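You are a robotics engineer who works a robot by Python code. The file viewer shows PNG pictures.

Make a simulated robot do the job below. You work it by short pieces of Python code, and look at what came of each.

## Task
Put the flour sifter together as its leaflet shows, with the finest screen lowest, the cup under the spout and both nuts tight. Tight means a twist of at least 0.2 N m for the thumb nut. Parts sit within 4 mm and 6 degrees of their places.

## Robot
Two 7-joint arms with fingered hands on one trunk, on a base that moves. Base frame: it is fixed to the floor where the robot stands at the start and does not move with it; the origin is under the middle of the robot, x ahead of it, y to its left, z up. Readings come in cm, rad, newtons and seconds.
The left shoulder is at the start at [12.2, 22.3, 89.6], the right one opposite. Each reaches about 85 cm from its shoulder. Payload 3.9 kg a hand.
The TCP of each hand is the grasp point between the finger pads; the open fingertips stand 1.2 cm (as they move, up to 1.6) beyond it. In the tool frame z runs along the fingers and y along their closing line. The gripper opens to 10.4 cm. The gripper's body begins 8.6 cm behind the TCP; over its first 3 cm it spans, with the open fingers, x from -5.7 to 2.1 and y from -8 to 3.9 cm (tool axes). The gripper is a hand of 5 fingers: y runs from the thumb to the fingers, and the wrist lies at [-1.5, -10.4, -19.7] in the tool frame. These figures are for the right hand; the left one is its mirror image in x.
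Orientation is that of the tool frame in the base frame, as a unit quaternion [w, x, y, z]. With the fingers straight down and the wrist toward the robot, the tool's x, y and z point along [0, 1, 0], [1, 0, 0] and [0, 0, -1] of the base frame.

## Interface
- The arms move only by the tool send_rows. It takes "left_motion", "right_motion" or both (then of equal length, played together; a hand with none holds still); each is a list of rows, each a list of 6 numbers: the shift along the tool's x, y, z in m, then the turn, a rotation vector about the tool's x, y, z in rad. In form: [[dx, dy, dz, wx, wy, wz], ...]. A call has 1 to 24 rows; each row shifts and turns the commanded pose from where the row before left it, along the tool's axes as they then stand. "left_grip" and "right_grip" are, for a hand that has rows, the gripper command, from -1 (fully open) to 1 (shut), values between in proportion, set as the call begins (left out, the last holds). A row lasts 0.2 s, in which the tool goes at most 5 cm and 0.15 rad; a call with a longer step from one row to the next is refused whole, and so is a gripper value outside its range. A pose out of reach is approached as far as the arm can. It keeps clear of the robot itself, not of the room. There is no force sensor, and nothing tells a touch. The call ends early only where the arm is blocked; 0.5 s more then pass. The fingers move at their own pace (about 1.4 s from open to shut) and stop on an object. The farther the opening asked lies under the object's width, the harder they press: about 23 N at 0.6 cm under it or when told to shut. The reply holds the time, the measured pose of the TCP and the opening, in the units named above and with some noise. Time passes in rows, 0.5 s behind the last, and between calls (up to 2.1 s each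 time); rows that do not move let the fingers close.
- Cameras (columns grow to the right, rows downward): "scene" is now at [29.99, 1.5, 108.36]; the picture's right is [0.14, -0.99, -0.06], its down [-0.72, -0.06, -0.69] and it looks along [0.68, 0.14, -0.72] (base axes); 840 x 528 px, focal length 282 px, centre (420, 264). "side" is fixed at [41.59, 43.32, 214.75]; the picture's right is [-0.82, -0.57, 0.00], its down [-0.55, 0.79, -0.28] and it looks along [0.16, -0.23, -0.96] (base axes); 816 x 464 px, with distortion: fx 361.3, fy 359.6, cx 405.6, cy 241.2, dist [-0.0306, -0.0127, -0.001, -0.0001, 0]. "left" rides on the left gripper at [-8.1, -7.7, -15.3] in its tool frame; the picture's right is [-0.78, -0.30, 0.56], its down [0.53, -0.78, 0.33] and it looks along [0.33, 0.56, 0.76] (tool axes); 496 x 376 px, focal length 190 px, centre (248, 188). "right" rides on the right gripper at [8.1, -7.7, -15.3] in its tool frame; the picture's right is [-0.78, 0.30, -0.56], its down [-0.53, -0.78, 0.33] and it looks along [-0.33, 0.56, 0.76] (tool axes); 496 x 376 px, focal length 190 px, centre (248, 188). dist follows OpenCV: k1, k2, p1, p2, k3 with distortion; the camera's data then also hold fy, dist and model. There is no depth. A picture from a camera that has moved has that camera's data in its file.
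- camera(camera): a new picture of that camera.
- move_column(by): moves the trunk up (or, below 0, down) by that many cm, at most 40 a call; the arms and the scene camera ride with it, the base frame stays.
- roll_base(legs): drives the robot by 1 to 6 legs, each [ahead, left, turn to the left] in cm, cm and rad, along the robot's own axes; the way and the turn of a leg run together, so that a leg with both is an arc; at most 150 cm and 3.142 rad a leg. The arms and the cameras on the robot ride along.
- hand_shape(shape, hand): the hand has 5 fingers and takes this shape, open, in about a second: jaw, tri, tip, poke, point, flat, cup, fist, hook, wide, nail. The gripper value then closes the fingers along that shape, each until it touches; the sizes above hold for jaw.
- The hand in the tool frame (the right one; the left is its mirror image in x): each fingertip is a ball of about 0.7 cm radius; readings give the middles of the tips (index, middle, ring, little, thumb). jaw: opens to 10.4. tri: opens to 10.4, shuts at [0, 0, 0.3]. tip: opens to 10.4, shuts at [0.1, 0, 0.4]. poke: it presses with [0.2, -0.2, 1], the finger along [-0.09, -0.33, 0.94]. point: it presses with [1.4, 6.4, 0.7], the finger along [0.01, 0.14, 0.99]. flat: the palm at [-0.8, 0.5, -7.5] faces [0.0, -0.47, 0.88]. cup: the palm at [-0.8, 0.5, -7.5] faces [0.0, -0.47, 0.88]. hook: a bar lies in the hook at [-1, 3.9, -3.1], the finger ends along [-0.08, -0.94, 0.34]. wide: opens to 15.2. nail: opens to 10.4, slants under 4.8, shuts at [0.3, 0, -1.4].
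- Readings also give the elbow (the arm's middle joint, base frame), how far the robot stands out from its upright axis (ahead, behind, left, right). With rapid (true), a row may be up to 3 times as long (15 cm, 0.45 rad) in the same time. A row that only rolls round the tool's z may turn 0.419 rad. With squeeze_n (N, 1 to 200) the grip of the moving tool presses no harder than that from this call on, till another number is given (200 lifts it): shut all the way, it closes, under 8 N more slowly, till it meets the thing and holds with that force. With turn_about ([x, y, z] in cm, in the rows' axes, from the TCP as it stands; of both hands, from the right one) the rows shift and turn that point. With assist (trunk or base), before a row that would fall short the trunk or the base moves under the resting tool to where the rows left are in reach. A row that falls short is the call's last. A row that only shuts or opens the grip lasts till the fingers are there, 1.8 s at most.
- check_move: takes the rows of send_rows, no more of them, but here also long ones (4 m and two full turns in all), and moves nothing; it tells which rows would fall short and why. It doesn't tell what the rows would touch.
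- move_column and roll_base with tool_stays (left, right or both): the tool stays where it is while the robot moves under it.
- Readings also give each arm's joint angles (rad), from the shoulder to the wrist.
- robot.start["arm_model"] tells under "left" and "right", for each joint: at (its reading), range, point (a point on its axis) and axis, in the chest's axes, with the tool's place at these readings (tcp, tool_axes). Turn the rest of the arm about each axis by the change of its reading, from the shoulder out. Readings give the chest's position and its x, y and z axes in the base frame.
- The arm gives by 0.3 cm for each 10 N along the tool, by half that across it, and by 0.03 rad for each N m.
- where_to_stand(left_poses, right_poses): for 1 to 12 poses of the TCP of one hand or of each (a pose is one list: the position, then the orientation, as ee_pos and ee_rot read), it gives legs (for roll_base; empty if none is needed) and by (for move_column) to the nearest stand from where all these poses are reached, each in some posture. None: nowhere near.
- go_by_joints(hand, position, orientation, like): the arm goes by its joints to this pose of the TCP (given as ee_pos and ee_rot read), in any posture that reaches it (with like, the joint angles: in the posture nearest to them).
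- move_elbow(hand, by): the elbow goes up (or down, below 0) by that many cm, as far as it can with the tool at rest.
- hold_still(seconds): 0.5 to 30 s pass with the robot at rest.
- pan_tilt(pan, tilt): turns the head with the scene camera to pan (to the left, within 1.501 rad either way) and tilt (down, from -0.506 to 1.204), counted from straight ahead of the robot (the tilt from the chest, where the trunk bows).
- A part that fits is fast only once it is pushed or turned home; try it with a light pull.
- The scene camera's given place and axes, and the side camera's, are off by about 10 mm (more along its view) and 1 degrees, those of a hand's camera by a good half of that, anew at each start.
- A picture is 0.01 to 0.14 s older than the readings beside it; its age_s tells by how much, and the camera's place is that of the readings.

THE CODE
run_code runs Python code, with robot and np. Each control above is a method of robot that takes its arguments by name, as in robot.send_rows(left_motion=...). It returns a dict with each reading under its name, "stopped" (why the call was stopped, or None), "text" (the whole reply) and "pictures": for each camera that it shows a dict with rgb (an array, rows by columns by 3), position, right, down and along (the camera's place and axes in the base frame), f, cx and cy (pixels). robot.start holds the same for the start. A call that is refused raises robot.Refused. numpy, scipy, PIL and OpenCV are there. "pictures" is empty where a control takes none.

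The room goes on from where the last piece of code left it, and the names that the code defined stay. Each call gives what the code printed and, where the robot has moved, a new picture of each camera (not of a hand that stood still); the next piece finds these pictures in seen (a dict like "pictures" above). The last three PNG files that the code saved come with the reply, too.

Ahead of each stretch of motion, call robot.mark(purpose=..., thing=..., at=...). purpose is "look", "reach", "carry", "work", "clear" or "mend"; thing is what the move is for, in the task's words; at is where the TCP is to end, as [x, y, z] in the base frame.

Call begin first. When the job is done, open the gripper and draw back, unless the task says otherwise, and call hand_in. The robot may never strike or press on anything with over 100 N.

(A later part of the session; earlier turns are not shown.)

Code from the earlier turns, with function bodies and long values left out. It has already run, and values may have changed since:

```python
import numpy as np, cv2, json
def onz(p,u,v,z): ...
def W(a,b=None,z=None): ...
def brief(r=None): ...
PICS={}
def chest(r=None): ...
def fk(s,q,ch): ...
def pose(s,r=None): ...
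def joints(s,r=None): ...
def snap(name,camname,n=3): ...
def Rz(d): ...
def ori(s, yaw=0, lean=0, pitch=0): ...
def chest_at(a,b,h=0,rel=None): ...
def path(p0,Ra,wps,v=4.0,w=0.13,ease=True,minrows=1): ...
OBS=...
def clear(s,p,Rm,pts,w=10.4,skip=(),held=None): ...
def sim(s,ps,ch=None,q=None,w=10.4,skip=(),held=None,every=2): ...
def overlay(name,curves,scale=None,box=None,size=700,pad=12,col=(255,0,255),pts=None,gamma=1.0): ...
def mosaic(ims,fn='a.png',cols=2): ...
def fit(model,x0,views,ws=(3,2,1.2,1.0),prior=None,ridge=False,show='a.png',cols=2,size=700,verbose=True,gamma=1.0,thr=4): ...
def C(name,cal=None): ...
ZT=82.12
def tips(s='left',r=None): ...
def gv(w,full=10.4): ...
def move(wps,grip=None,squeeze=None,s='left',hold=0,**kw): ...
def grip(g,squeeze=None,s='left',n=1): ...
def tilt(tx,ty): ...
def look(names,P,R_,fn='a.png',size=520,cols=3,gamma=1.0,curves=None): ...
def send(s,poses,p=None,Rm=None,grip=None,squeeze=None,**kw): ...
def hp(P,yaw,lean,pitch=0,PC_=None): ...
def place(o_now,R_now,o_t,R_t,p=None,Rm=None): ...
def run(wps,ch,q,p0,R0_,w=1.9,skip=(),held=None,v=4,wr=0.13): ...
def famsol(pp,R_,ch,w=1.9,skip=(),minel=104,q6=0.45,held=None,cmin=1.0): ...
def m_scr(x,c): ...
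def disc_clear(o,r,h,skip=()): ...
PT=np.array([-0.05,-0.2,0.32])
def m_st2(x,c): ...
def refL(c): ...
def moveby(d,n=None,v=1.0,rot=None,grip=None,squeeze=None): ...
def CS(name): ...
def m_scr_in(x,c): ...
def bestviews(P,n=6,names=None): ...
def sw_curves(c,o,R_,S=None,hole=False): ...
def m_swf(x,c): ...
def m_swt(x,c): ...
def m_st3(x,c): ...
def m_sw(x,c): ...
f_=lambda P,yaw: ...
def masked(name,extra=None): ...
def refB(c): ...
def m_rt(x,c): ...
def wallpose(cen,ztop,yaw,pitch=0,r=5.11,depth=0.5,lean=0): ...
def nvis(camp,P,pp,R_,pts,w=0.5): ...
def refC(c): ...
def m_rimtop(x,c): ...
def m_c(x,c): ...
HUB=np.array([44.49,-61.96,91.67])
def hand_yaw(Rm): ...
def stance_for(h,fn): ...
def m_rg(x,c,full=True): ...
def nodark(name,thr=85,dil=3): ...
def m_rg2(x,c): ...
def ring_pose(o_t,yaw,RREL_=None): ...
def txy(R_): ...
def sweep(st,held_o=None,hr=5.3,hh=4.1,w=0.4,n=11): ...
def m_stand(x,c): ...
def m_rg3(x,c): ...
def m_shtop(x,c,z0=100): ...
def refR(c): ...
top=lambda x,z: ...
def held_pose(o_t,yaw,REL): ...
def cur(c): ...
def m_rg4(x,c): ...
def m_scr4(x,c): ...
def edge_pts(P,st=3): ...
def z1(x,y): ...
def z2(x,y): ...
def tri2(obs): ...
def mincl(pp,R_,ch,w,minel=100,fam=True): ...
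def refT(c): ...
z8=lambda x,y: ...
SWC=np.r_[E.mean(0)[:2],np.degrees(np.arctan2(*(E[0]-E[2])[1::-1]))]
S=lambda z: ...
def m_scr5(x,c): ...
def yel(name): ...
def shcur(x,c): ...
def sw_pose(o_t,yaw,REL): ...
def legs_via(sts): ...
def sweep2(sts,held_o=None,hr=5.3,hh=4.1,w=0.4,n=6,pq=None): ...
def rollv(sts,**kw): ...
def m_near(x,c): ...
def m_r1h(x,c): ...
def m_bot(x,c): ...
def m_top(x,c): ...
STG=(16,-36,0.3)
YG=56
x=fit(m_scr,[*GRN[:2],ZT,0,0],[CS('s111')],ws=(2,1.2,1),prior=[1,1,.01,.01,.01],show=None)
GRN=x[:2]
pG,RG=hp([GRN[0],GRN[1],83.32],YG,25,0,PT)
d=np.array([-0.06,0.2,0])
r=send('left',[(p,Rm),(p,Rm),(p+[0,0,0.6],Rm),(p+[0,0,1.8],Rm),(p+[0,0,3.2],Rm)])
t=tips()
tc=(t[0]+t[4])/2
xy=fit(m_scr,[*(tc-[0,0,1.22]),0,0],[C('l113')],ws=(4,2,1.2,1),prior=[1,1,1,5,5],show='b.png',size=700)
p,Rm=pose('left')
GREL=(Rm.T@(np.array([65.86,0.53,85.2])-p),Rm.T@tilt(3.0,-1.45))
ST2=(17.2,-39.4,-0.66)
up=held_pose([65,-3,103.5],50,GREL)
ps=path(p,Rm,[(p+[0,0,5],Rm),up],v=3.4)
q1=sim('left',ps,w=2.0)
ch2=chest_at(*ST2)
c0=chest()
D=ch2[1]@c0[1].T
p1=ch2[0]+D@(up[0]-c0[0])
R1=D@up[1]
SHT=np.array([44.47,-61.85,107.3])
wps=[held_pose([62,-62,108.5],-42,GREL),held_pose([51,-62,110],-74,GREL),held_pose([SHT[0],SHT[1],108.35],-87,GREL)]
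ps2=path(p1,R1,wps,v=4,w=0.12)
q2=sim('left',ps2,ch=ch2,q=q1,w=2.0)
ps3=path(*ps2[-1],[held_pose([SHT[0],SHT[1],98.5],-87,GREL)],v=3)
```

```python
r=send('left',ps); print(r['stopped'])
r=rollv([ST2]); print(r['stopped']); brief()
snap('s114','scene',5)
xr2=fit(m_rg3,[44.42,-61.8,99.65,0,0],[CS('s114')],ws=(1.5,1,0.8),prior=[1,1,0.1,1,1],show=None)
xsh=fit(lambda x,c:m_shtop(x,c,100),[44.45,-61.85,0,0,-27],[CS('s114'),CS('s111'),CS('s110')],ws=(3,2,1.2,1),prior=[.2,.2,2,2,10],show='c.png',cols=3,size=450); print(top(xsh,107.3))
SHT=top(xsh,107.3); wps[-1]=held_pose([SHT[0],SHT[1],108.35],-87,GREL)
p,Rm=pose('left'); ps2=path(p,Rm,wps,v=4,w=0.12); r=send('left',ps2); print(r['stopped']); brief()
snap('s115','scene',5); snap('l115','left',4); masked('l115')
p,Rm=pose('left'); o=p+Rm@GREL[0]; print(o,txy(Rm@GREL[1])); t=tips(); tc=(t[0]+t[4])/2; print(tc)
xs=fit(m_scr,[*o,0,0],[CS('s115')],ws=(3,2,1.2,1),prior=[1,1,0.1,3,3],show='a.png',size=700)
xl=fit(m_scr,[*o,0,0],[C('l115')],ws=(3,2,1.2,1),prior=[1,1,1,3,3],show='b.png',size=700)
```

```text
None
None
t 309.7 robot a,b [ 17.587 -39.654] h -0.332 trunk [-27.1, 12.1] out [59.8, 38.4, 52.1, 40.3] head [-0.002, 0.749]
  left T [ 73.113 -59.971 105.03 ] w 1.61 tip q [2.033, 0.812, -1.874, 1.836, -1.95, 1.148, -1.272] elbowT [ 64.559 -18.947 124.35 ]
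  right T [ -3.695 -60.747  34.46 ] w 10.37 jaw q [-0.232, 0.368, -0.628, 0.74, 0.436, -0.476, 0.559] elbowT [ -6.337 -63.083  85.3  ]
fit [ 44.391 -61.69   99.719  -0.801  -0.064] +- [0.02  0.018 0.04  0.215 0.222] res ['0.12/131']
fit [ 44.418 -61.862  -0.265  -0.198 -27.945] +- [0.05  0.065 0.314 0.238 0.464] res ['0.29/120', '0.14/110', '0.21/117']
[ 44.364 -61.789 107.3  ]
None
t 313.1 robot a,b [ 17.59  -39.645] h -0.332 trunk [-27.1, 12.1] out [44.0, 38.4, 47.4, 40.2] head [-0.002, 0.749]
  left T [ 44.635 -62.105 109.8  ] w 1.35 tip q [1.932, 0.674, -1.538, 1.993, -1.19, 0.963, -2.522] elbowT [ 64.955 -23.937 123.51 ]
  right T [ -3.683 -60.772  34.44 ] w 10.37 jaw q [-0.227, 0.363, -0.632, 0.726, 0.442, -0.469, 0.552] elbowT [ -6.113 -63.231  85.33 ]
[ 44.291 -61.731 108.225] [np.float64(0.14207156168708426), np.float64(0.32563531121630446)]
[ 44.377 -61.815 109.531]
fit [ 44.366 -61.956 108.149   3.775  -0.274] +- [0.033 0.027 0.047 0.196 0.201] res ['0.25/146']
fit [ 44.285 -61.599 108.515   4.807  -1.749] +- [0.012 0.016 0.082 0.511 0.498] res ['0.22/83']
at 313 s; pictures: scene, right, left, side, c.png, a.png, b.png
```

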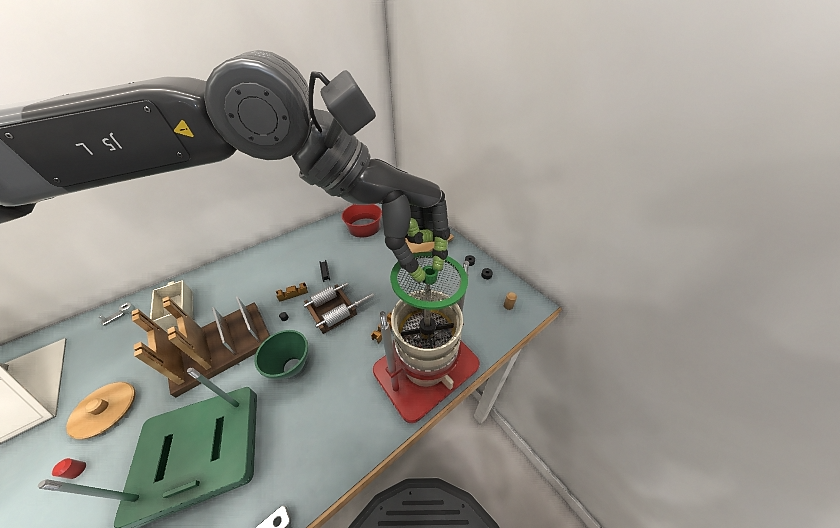

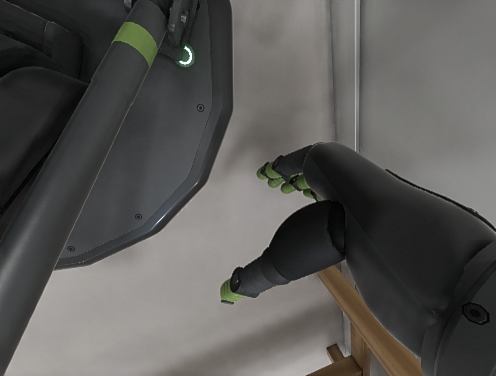

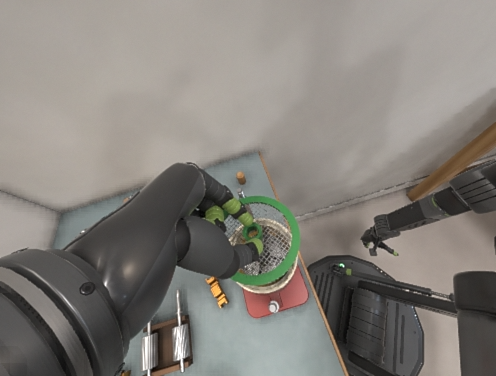

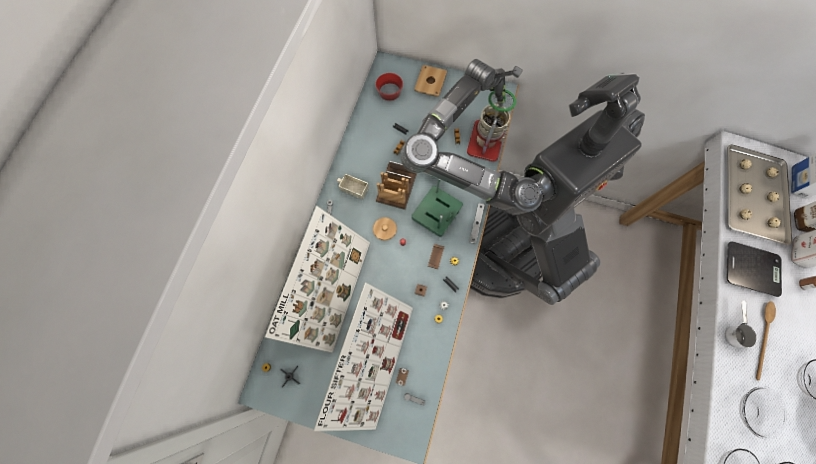

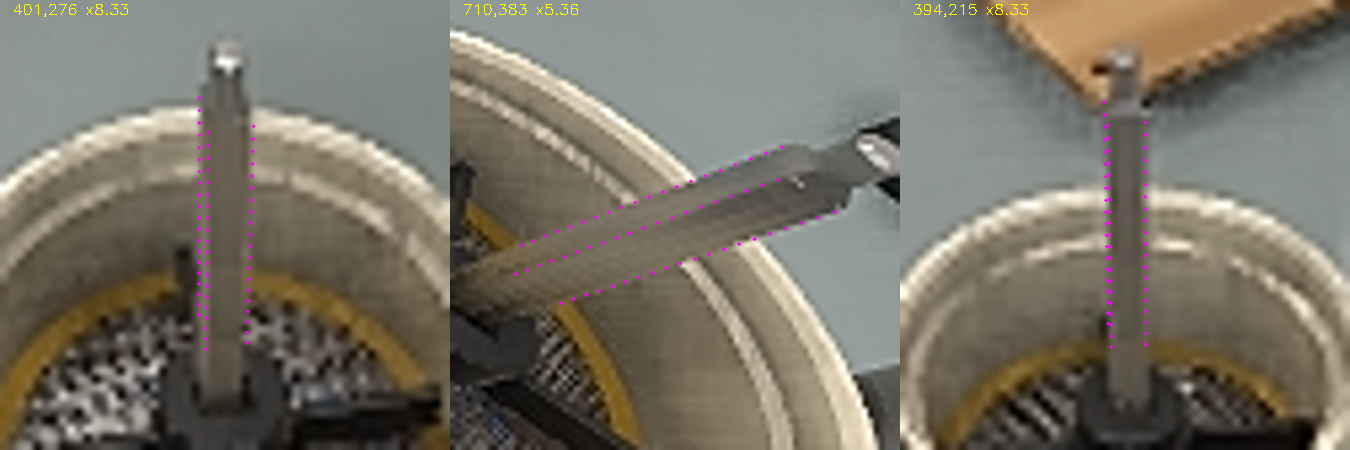

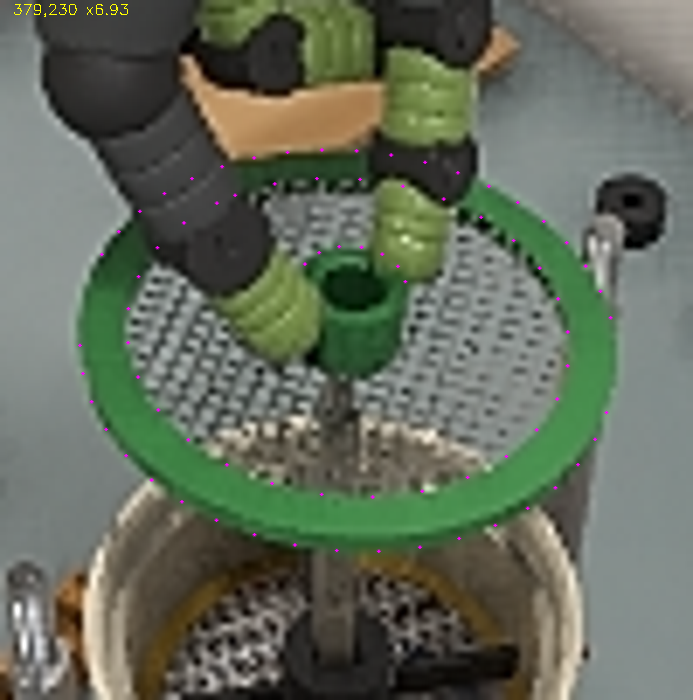

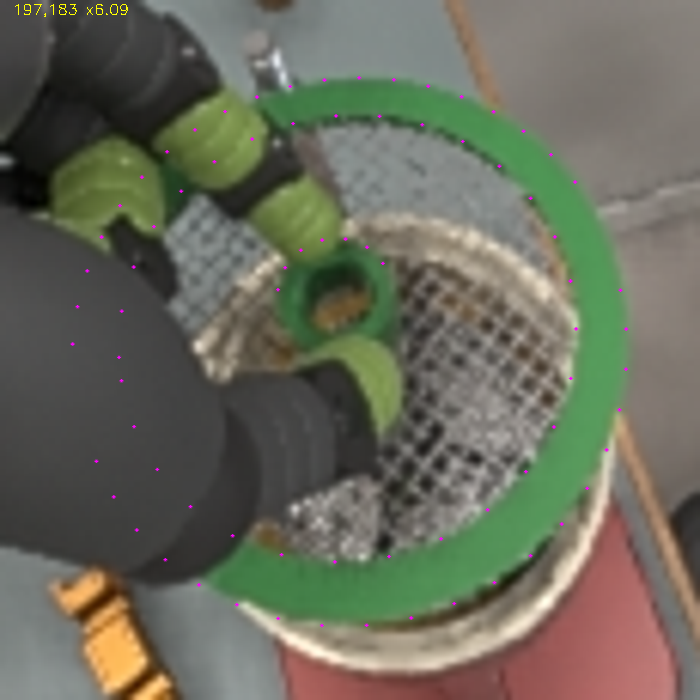

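```python
pk=onz(CS('s114'),401+228/8.33,276+57/8.33,107.28); print(pk)
p,Rm=pose('left'); on=np.array([44.35,-61.93,108.2]); Rn=tilt(4.0,-0.6)
cen=(pk[:2]+SHT[:2])/2
ps=[place(on,Rn,[*cen,z],Rk,p,Rm) for z,Rk in ((108.0,tilt(2,-0.3)),(107.7,np.eye(3)),(107.2,np.eye(3)),(106.75,np.eye(3)))]
r=send('left',ps); print(r['stopped']); brief()
snap('s116','scene',5); snap('l116','left',4); masked('l116')
t=tips(); tc=(t[0]+t[4])/2; print(tc)
xs=fit(m_scr,[*cen,tc[2]-1.35,0,0],[CS('s116')],ws=(3,2,1.2,1),prior=[1,1,0.1,3,3],show=None)
c=C('l116'); mosaic([overlay(CS('s116'),m_scr(xs,CS('s116')),size=700),overlay(c,[np.array([[0,0,0.],[0,0,0]])],box=(233,212,273,252),size=700,gamma=0.7)],'a.png',2)
```

```text
[ 44.397 -61.832 107.28 ]
None
t 314.2 robot a,b [ 17.587 -39.654] h -0.332 trunk [-27.1, 12.1] out [43.8, 38.4, 48.9, 40.2] head [-0.002, 0.749]
  left T [ 44.777 -61.868 108.44 ] w 1.35 tip q [1.885, 0.726, -1.543, 2.056, -1.255, 0.876, -2.525] elbowT [ 65.09  -22.454 121.96 ]
  right T [ -3.692 -60.769  34.45 ] w 10.37 jaw q [-0.227, 0.363, -0.632, 0.726, 0.442, -0.469, 0.552] elbowT [ -6.217 -63.038  85.23 ]
[ 44.516 -61.599 108.152]
fit [ 44.365 -61.842 106.846  -0.773   5.401] +- [0.03  0.025 0.046 0.224 0.207] res ['0.24/144']
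at 314 s; pictures: scene, left, side, a.png
```

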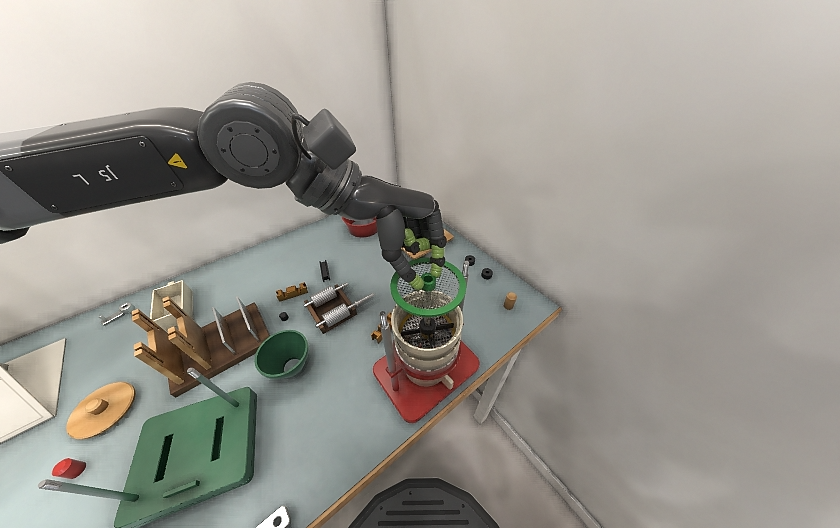

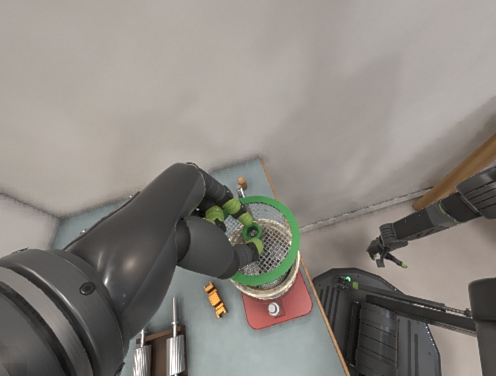

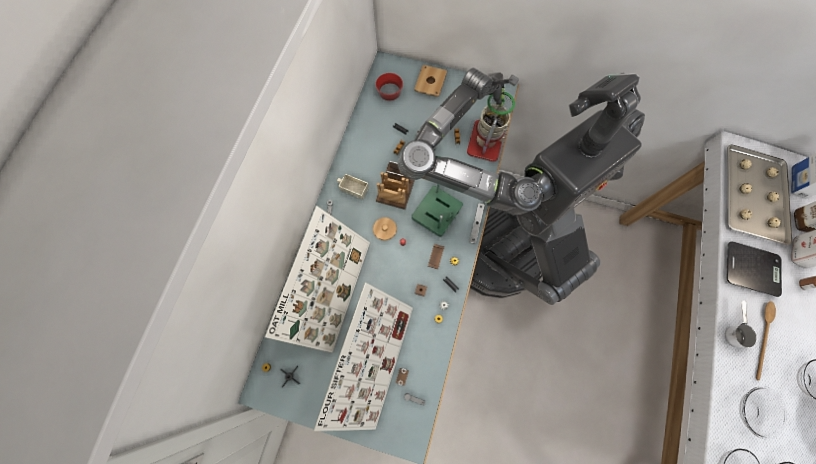

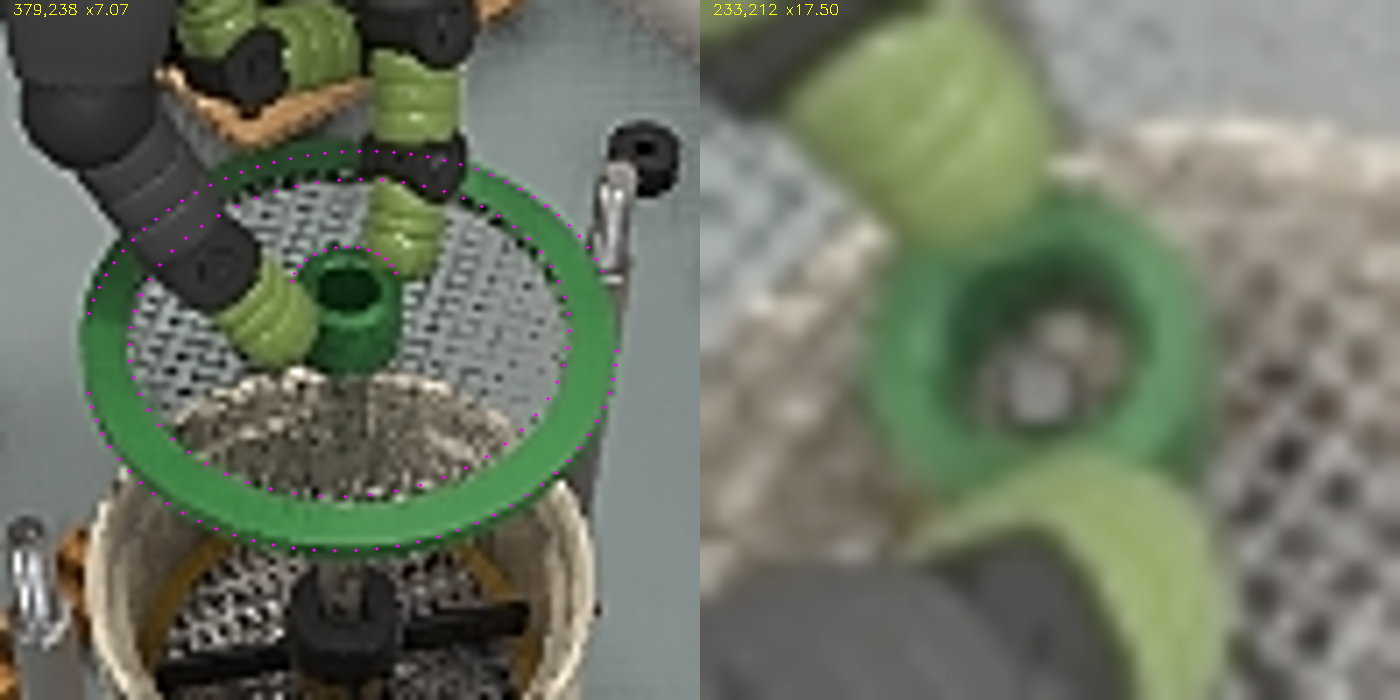

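```python
def grn(name):
    c=CS(name) if PICS[name]['cam']=='scene' else C(name); f=c['rgb'].astype(np.float32); y=np.clip((f[...,1]-f[...,0])*3,0,255); c['rgb']=np.dstack([y,y,y]).astype(np.uint8); return c
xs=fit(m_scr,[*cen,106.8,0,0],[grn('s116')],ws=(3,2,1.2,1),prior=[1,1,0.1,3,3],show='a.png',size=600)
xl=fit(m_scr,[44.4,-61.5,107,0,0],[C('l116')],ws=(3,2,1.2,1),prior=[1,1,1,3,3],show='b.png',size=600)
xs0=fit(m_scr,[44.35,-61.93,108.2,3,0],[grn('s115')],ws=(3,2,1.2,1),prior=[1,1,0.1,3,3],show=None)
```

```text
fit [ 44.453 -61.875 106.822  -0.107   0.513] +- [0.027 0.023 0.041 0.202 0.193] res ['0.13/135']
fit [ 44.366 -61.442 107.393   1.683  -0.375] +- [0.011 0.015 0.052 0.428 0.57 ] res ['0.20/83']
fit [ 44.367 -61.975 108.111   3.964   0.32 ] +- [0.029 0.026 0.042 0.183 0.211] res ['0.12/133']
at 314 s; pictures: a.png, b.png
```

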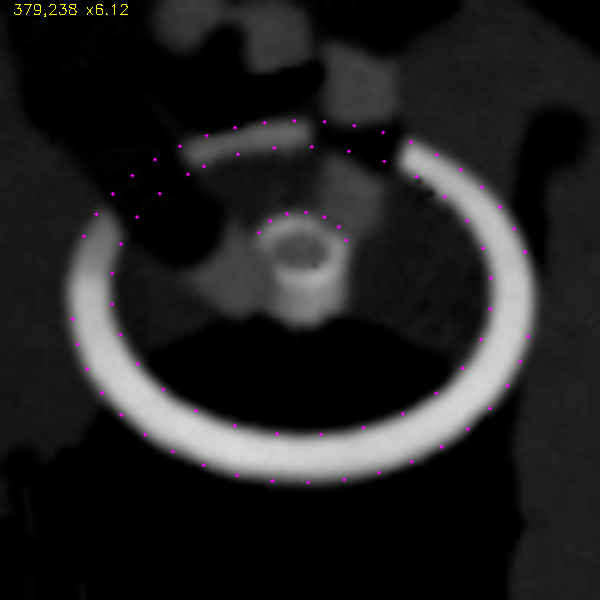

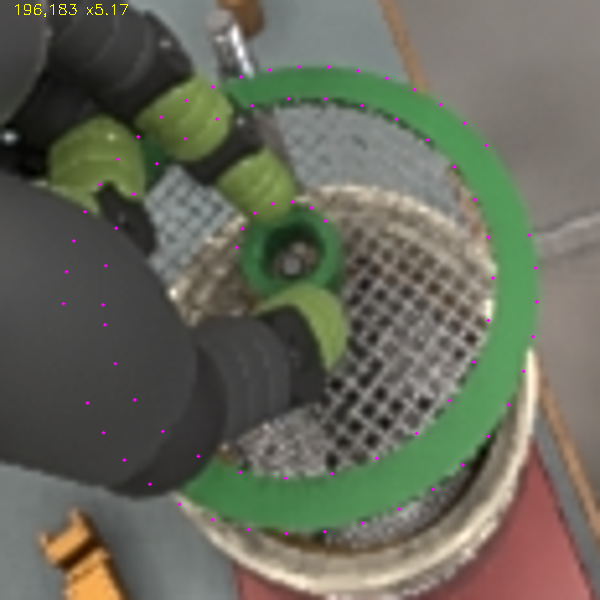

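```python
p,Rm=pose('left'); d=np.array([0.02,0.05,0])
r=send('left',[(p+d+[0,0,z],Rm) for z in (-0.35,-0.8,-1.4,-2.1)]); print(r['stopped']); t=tips(); tc=(t[0]+t[4])/2; print(tc)
snap('s117','scene',4); xs=fit(m_scr,[44.43,-61.83,tc[2]-1.33,0,0],[grn('s117')],ws=(3,2,1.2,1),prior=[1,1,0.3,3,3],show=None)
ok=abs(xs[2]-104.72)<0.35 and np.hypot(xs[3],xs[4])<2.5; print(ok)
if ok:
    p,Rm=pose('left'); r=move([place(xs[:3],tilt(xs[3],xs[4]),[44.44,-61.78,100.2],np.eye(3),p,Rm)],v=1.3,w=0.02); print(r['stopped']); brief()
    snap('s118','scene',5); snap('l118','left',4); masked('l118'); t=tips(); tc=(t[0]+t[4])/2; print(tc)
    xs=fit(m_scr,[44.43,-61.8,tc[2]-1.33,0,0],[grn('s118')],ws=(3,2,1.2,1),prior=[1,1,0.1,3,3],show=None)
    c=CS('s118'); x1s=fit(m_near,[44.4,-61.75,99.68],[c],ws=(1.5,1),prior=[1,1,0.02],show=None)
    mosaic([overlay(c,m_scr(xs,c)+m_near(x1s,c),size=800),overlay(C('l118'),[np.array([[0,0,0.],[0,0,0]])],box=(190,175,320,305),size=800)],'a.png',2)
```

```text
None
[ 44.5   -61.646 106.132]
fit [ 44.506 -61.89  104.679  -0.034   0.529] +- [0.03  0.026 0.05  0.233 0.222] res ['0.15/131']
True
None
t 316.8 robot a,b [ 17.59  -39.645] h -0.332 trunk [-27.1, 12.1] out [43.6, 38.3, 49.3, 40.1] head [-0.002, 0.749]
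  left T [ 44.625 -61.754 101.81 ] w 1.35 tip q [1.784, 0.737, -1.642, 2.112, -1.433, 0.764, -2.496] elbowT [ 65.542 -22.52  119.64 ]
  right T [ -3.689 -60.76   34.45 ] w 10.37 jaw q [-0.223, 0.361, -0.632, 0.717, 0.445, -0.466, 0.548] elbowT [ -5.974 -62.909  85.26 ]
[ 44.367 -61.485 101.52 ]
fit [ 44.343 -61.726 100.203   0.035  -0.18 ] +- [0.028 0.024 0.053 0.297 0.264] res ['0.14/125']
fit [ 44.374 -61.734  99.68 ] +- [0.014 0.014 0.02 ] res ['0.14/56']
at 317 s; pictures: scene, left, side, a.png
```

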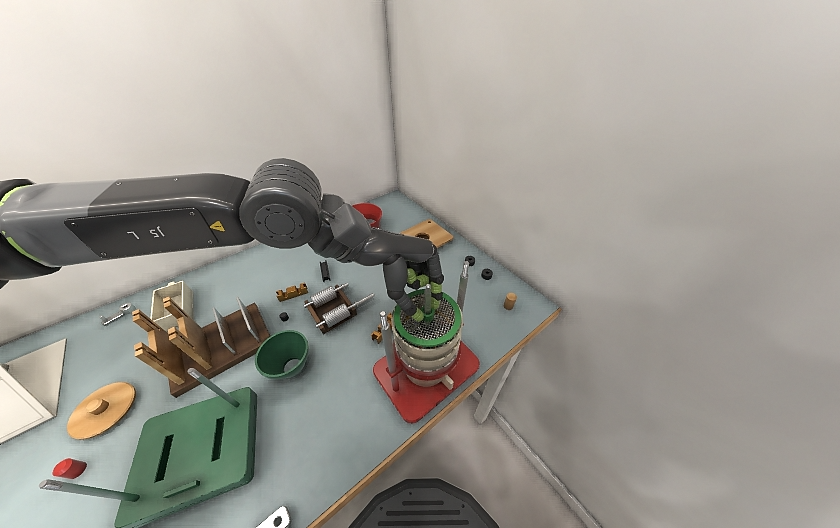

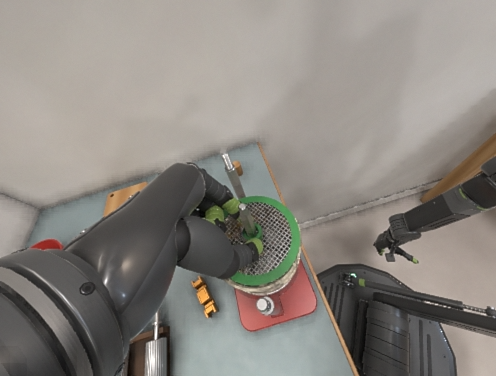

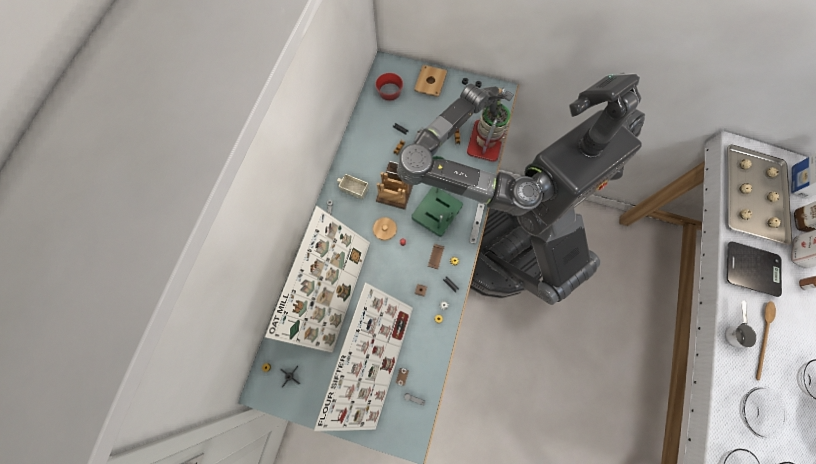

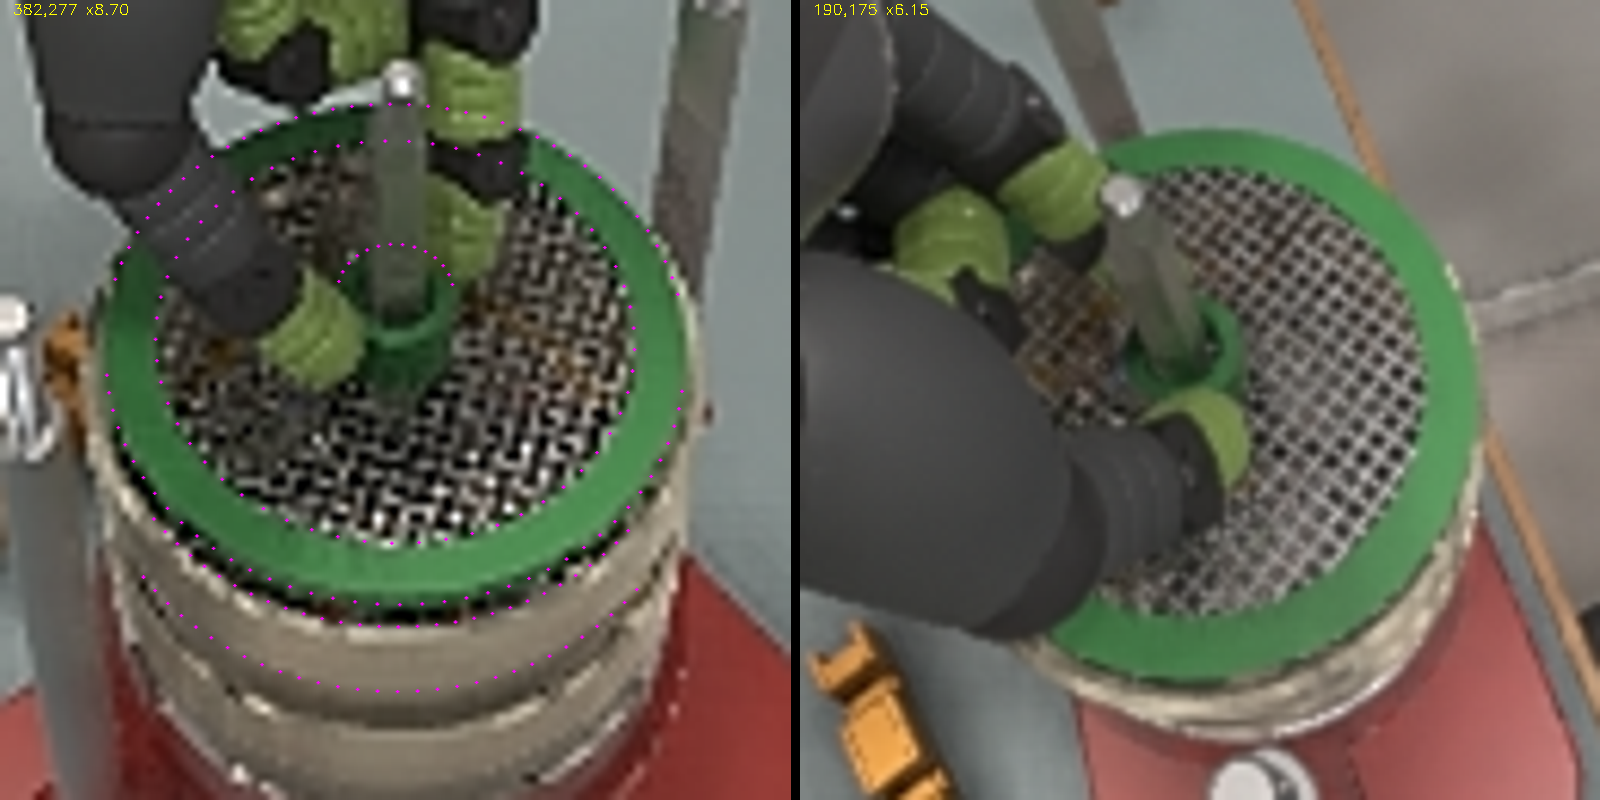

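```python
p,Rm=pose('left'); d=np.array([0.12,-0.05,0])
r=send('left',[(p+d+[0,0,z],Rm) for z in (-0.3,-0.7,-1.15,-1.6)]); print(r['stopped']); brief()
snap('s119','scene',5); snap('l119','left',4); masked('l119'); t=tips(); tc=(t[0]+t[4])/2; print(tc)
xs=fit(m_scr5,[44.45,-61.8,98.6,0,0],[grn('s119')],ws=(2,1.2,1),prior=[1,1,0.3,3,3],show=None)
c=CS('s119'); mosaic([overlay(c,m_scr5(xs,c),size=800,pad=18),overlay(C('l119'),[np.array([[0,0,0.],[0,0,0]])],box=(190,175,320,305),size=800)],'a.png',2)
```

```text
None
t 318.1 robot a,b [ 17.59  -39.645] h -0.332 trunk [-27.1, 12.1] out [43.8, 38.4, 49.4, 40.3] head [-0.002, 0.749]
  left T [ 44.704 -61.77  100.43 ] w 1.35 tip q [1.794, 0.733, -1.7, 2.11, -1.449, 0.716, -2.505] elbowT [ 65.419 -22.732 119.54 ]
  right T [ -3.661 -60.737  34.45 ] w 10.37 jaw q [-0.23, 0.367, -0.63, 0.738, 0.436, -0.475, 0.557] elbowT [ -6.486 -63.212  85.34 ]
[ 44.446 -61.501 100.14 ]
fit [ 44.514 -61.804  98.674   0.018  -0.148] +- [0.046 0.042 0.094 0.437 0.387] res ['0.11/81']
at 318 s; pictures: scene, left, side, a.png
```

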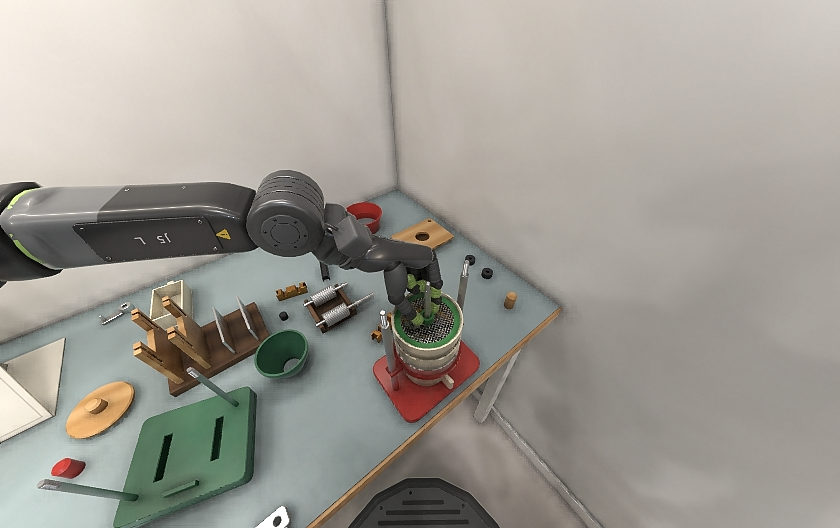

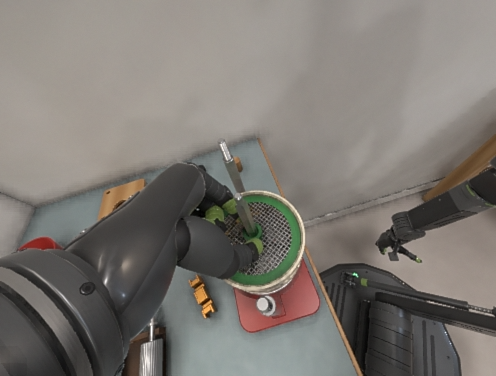

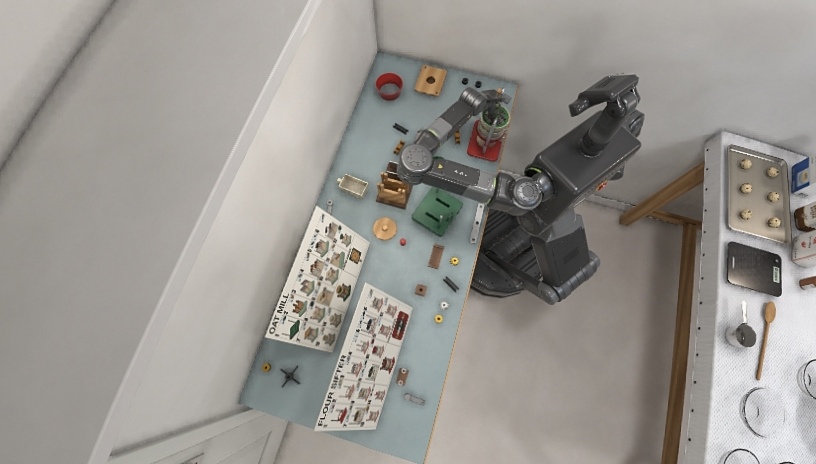

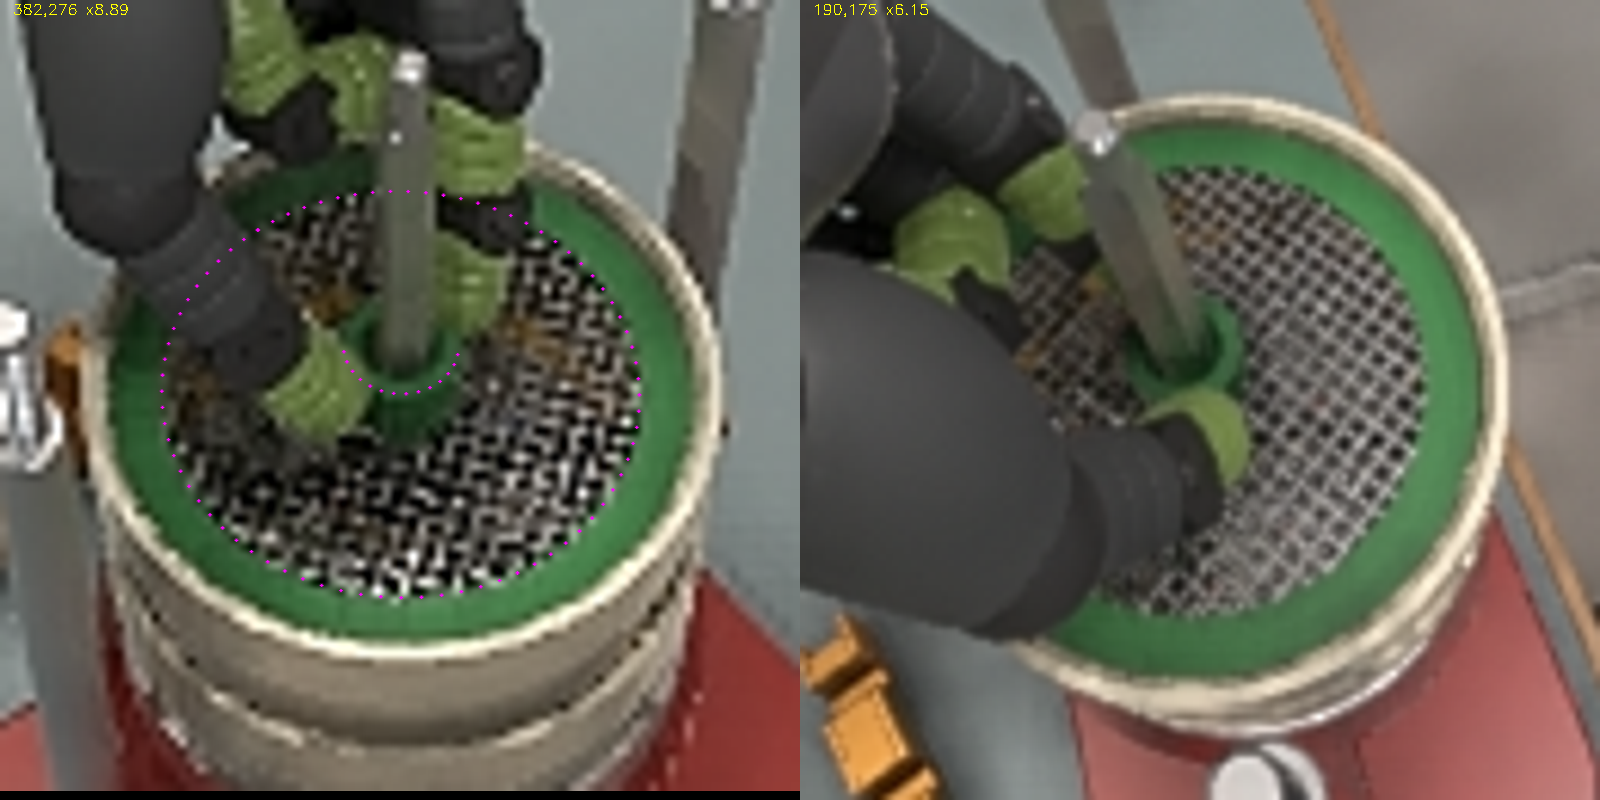

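```python
p,Rm=pose('left'); r=send('left',[(p+[0,0,-0.15],Rm)])
robot.mark(purpose='clear',thing='green screen',at=W(47,-62,111).tolist())
p,Rm=pose('left'); r=send('left',[(p,Rm)],grip=gv(3.6)); print(r['left_width'])
snap('s120','scene',4); xs=fit(m_scr5,[44.45,-61.8,98.5,0,0],[grn('s120')],ws=(2,1.2,1),prior=[1,1,0.3,3,3],show=None)
for Y in (-78,-70,-62):
    pp,R_=hp([44.45,-61.8,100.6],Y,22,0,PT); ch=chest(); s=famsol(pp,R_,ch,w=3.9,skip=('shaft',),cmin=-3); print(Y,s)
    print('   ',[('%.1f %s-%s'%k) for k in clear('left',pp,R_,fk('left',s[1],ch)[2],2.4)[:7]])
for yaw in (-60,-54):
    pp,R_=hp([SWC[0],SWC[1],83.7],yaw,22,0,PT)
    for st in [(22,92,-1.1),(22,92,-1.3),(28,95,-1.0),(28,95,-1.2),(28,95,-1.4),(35,97,-1.2),(35,97,-1.4),(18,88,-1.2)]:
        print(yaw,st,mincl(pp,R_,chest_at(*st),3.9,minel=104))
```

```text
3.84
fit [ 44.498 -61.828  98.268  -0.916   0.779] +- [0.051 0.048 0.104 0.462 0.384] res ['0.12/81']
-78 (0.32, array([ 1.24,  0.61, -1.03,  2.19, -1.86,  1.3 , -2.26]), array([ 64., -26., 106.]), '1.7 wrist-rodL')
    ['0.2 thumb-shaft', '0.5 index-shaft', '1.0 palmI-shaft', '1.2 ring-shaft', '1.7 wrist-rodL', '2.2 little-shaft', '2.3 thumb-rodL']
-70 (0.26, array([ 1.24,  0.6 , -1.03,  2.25, -1.98,  1.36, -2.07]), array([ 64., -26., 106.]), '1.0 wrist-rodL')
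    ['0.2 thumb-shaft', '0.5 index-shaft', '1.0 palmI-shaft', '1.0 wrist-rodL', '1.2 ring-shaft', '1.9 thumb-rodL', '2.2 little-shaft']
-62 (0.21, array([ 1.24,  0.57, -1.03,  2.3 , -2.08,  1.45, -1.89]), array([ 64., -27., 106.]), '0.4 wrist-rodL')
    ['0.2 thumb-shaft', '0.4 wrist-rodL', '0.5 index-shaft', '1.0 palmI-shaft', '1.2 ring-shaft', '1.6 thumb-rodL', '2.2 little-shaft']
-60 (22, 92, -1.1) None
-60 (22, 92, -1.3) None
-60 (28, 95, -1.0) None
-60 (28, 95, -1.2) None
-60 (28, 95, -1.4) None
-60 (35, 97, -1.2) (3.98, 0.33, [1.35, 0.81, -1.53, 1.04, -1.57, 0.61, -2.68], [86.0, 90.0, 109.0], '4.7 palmL-wallB')
-60 (35, 97, -1.4) (4.48, 0.49, [1.48, 1.15, -1.81, 1.28, -1.55, 0.46, -2.51], [88.0, 89.0, 113.0], '4.7 palmL-wallB')
-60 (18, 88, -1.2) None
-54 (22, 92, -1.1) None
-54 (22, 92, -1.3) None
-54 (28, 95, -1.0) None
-54 (28, 95, -1.2) (3.57, 0.19, [1.23, 0.82, -1.27, 0.88, -1.61, 0.69, -2.81], [78.0, 88.0, 107.0], '4.8 palmL-wallB')
-54 (28, 95, -1.4) (4.02, 0.34, [1.2, 1.19, -1.39, 1.14, -1.54, 0.57, -2.66], [82.0, 89.0, 110.0], '4.8 palmL-wallB')
-54 (35, 97, -1.2) (4.5, 0.63, [1.52, 0.81, -1.87, 1.11, -1.59, 0.48, -2.37], [86.0, 89.0, 112.0], '4.8 palmL-wallB')
-54 (35, 97, -1.4) (4.5, 0.78, [1.33, 1.16, -1.6, 1.34, -1.85, 0.54, -2.22], [88.0, 90.0, 111.0], '4.8 palmL-wallB')
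-54 (18, 88, -1.2) None
at 320 s; pictures: scene, left, side
```

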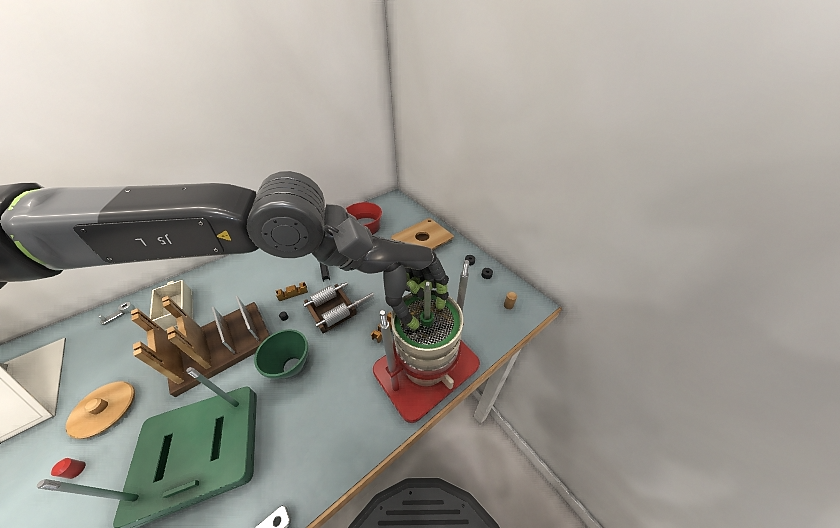

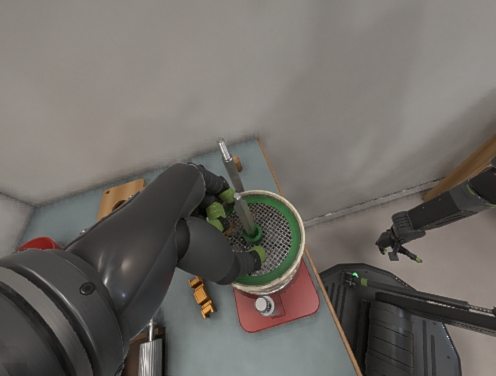

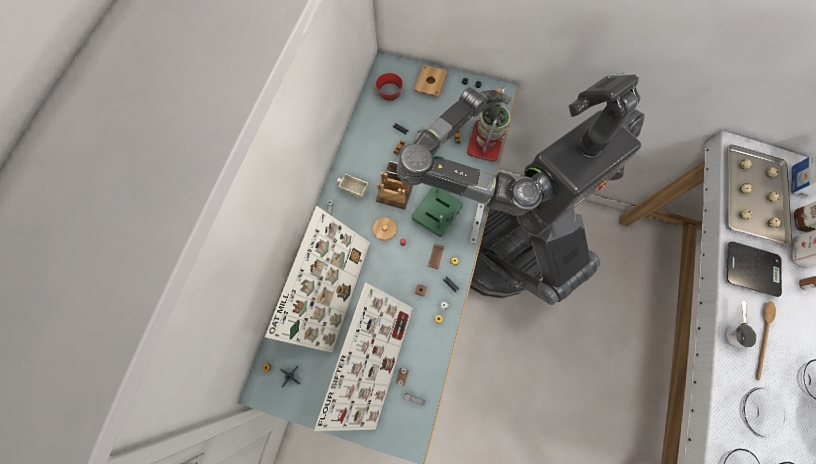

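```python
print(tri2([(CS('s103'),(374,122)),(CS('s111'),(178,114))]),tri2([(CS('s103'),(337,121)),(CS('s111'),(143,116))]))
print(onz(CS('s103'),300,268,0),onz(CS('s103'),330,280,0))
look([CS('s103'),CS('s111')],[102,110,100],30,size=500)
```

```text
(array([101.119,  74.587, 102.948]), [0.55, 0.55]) (array([ 98.102,  86.994, 102.411]), [0.36, 0.36])
[104.65  148.958   0.   ] [103.933 123.955   0.   ]
at 320 s; pictures: a.png
```

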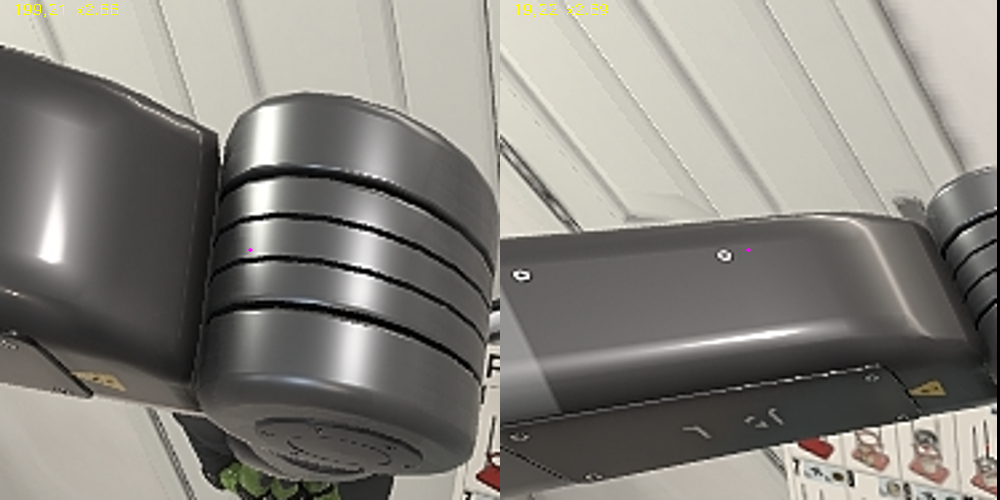

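```python
OBS['handle']=(np.array([[98,b,102.7] for b in np.arange(74,88,1.)]+[[a,74.5,102.7] for a in (99,100,101,102)]),1.2)
p,Rm=pose('left'); q0=joints('left'); ch0=chest()
car=(np.array([52,-60,112.]),ori('left',-52,22,0))
wps=[(p+[0.3,0,4],Rm),(p+[1.8,0,9],Rz(4)@Rm),car]
q1,_,s1=run(wps,ch0,q0,p,Rm,w=3.6,skip=('shaft',)); print(s1)
YC=-58; pC,RC=hp([SWC[0],SWC[1],83.7],YC,22,0,PT)
for st in [(33,97,-1.25),(33,97,-1.4),(37,97.5,-1.2),(37,97.5,-1.35),(41,97.5,-1.2),(41,97.5,-1.05),(45,97.5,-1.05)]:
    ch=chest_at(*st); D=ch[1]@ch0[1].T; p1=ch[0]+D@(car[0]-ch0[0]); R1=D@car[1]
    wps2=[(np.array([74,60,112.]),ori('left',-70,22,0)),(pC+[-1.5,2,19],RC),(pC+[0,0,8],RC),(pC,RC)]
    q2,_,s2=run(wps2,ch,q1,p1,R1,w=3.9); print(st,p1.round(0),round(hand_yaw(R1)),'\n  ',s2)
```

```text
n8 err0.000 mg0.37(j4) q6 0.75..1.00 dq0.16 cl 2.6 thumb-rodL qend [ 2.19  0.81 -1.71  2.15 -1.56  1.   -1.82] el [ 62. -18. 128.]
(33, 97, -1.25) [ 50.  61. 112.] -86 
   n17 err0.000 mg0.31(j7) q6 0.48..1.10 dq0.15 cl 2.6 index-leafAs qend [ 1.5   0.88 -1.85  1.04 -1.35  0.48 -2.69] el [ 84.  89. 112.]
(33, 97, -1.4) [ 44.  59. 112.] -95 
   n19 err0.000 mg0.33(j4) q6 0.41..1.22 dq0.13 cl 2.2 index-leafAs qend [ 1.59  1.12 -1.99  1.22 -1.41  0.41 -2.56] el [ 86.  88. 114.]
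(37, 97.5, -1.2) [ 56.  62. 112.] -83 
   n16 err0.000 mg0.37(j4) q6 0.46..1.06 dq0.13 cl 2.4 fore-handle qend [ 1.53  0.79 -1.89  1.12 -1.53  0.46 -2.45] el [ 88.  89. 112.]
(37, 97.5, -1.35) [ 50.  60. 112.] -92 
   n17 err0.000 mg0.36(j4) q6 0.41..1.17 dq0.13 cl 2.0 fore-handle qend [ 1.6   1.03 -2.    1.3  -1.65  0.41 -2.28] el [ 90.  88. 114.]
(41, 97.5, -1.2) [ 60.  62. 112.] -83 
   n15 err0.000 mg0.37(j4) q6 0.46..1.06 dq0.12 cl 1.1 fore-handle qend [ 1.57  0.78 -1.95  1.26 -1.77  0.46 -2.15] el [ 92.  89. 113.]
(41, 97.5, -1.05) [ 65.  65. 112.] -75 
   n14 err0.000 mg0.42(j4) q6 0.49..1.00 dq0.13 cl 1.8 fore-handle qend [ 1.52  0.54 -1.87  1.06 -1.6   0.49 -2.37] el [ 89.  89. 112.]
(45, 97.5, -1.05) [ 69.  65. 112.] -75 
   n13 err0.000 mg0.43(j4) q6 0.49..1.00 dq0.12 cl 0.6 fore-handle qend [ 1.56  0.53 -1.93  1.19 -1.81  0.49 -2.09] el [ 93.  89. 113.]
at 320 s; pictures: none, as the robot has not moved
```

```python
STC=(34,97.5,-1.22); YC=-57; pC,RC=hp([SWC[0],SWC[1],83.7],YC,22,0,PT)
p,Rm=pose('left'); ps=path(p,Rm,wps)
for pp,R_ in ps[:4]: print(pp.round(1),'%.1f %s-%s'%clear('left',pp,R_,fk('left',joints('left'),chest())[2],3.8,skip=[k for k in OBS if k!='shaft'])[0])
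r=send('left',ps,grip=gv(3.9)); print(r['stopped']); brief()
snap('s121','scene',5)
xs=fit(m_scr5,[44.45,-61.8,98.5,0,0],[grn('s121')],ws=(2,1.2,1),prior=[1,1,0.3,3,3],show=None)
xr2=fit(m_rg3,[44.42,-61.8,99.65,0,0],[CS('s121')],ws=(1.5,1,0.8),prior=[1,1,0.1,1,1],show='a.png',size=600)
VIAC=[(-1,56,-0.95),(10,89,-1.12),STC]; sweep2(VIAC,w=3.9,n=5)
```

```text
[ 44.8 -61.8 102.3] 1.1 index-shaft
[ 45.4 -61.8 106.2] 1.1 thumb-shaft
[ 46.6 -61.8 109.3] 2.1 thumb-shaft
[ 47.7 -61.7 110.4] 3.2 thumb-shaft
None
t 322.3 robot a,b [ 17.59  -39.645] h -0.332 trunk [-27.1, 12.1] out [45.3, 38.5, 51.5, 40.4] head [-0.002, 0.749]
  left T [ 52.084 -60.051 112.13 ] w 4.0 tip q [2.162, 0.82, -1.67, 2.152, -1.564, 1.03, -1.822] elbowT [ 63.022 -17.867 127.32 ]
  right T [ -3.702 -60.766  34.45 ] w 10.37 jaw q [-0.236, 0.372, -0.628, 0.75, 0.433, -0.48, 0.564] elbowT [ -6.435 -63.25   85.14 ]
fit [ 44.417 -61.73   98.454   0.04    0.422] +- [0.042 0.036 0.082 0.351 0.362] res ['0.11/92']
fit [ 44.378 -61.729  99.625  -0.552  -0.675] +- [0.019 0.017 0.04  0.204 0.198] res ['0.11/135']
(10,-16,-0.73) leg 79 tcp [ 43. -39. 112.] 13.2 index-rodL
(5,7,-0.80) leg 61 tcp [ 36. -18. 112.] 18.2 upper-leafA
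(1,32,-0.88) leg 48 tcp [ 30.   4. 112.] 20.5 upper-leafA
(-1,56,-0.95) leg 43 tcp [ 26.  26. 112.] 22.4 upper-leafAs
(1,64,-0.99) leg 42 tcp [ 27.  34. 112.] 23.0 upper-leafAs
(4,73,-1.04) leg 42 tcp [ 28.  41. 112.] 24.9 upper-leafAs
(7,81,-1.08) leg 43 tcp [ 30.  48. 112.] 27.5 upper-table
(10,89,-1.12) leg 46 tcp [ 32.  55. 112.] 26.6 upper-table
(16,91,-1.15) leg 44 tcp [ 37.  57. 112.] 25.3 little-leafAs
(22,94,-1.17) leg 43 tcp [ 42.  59. 112.] 21.0 palmL-leafAs
(28,96,-1.20) leg 42 tcp [ 47.  60. 112.] 16.7 palmL-leafAs
(34,97,-1.22) leg 42 tcp [ 52.  62. 112.] 11.9 upper-wallB
at 322 s; pictures: scene, left, side, a.png
```

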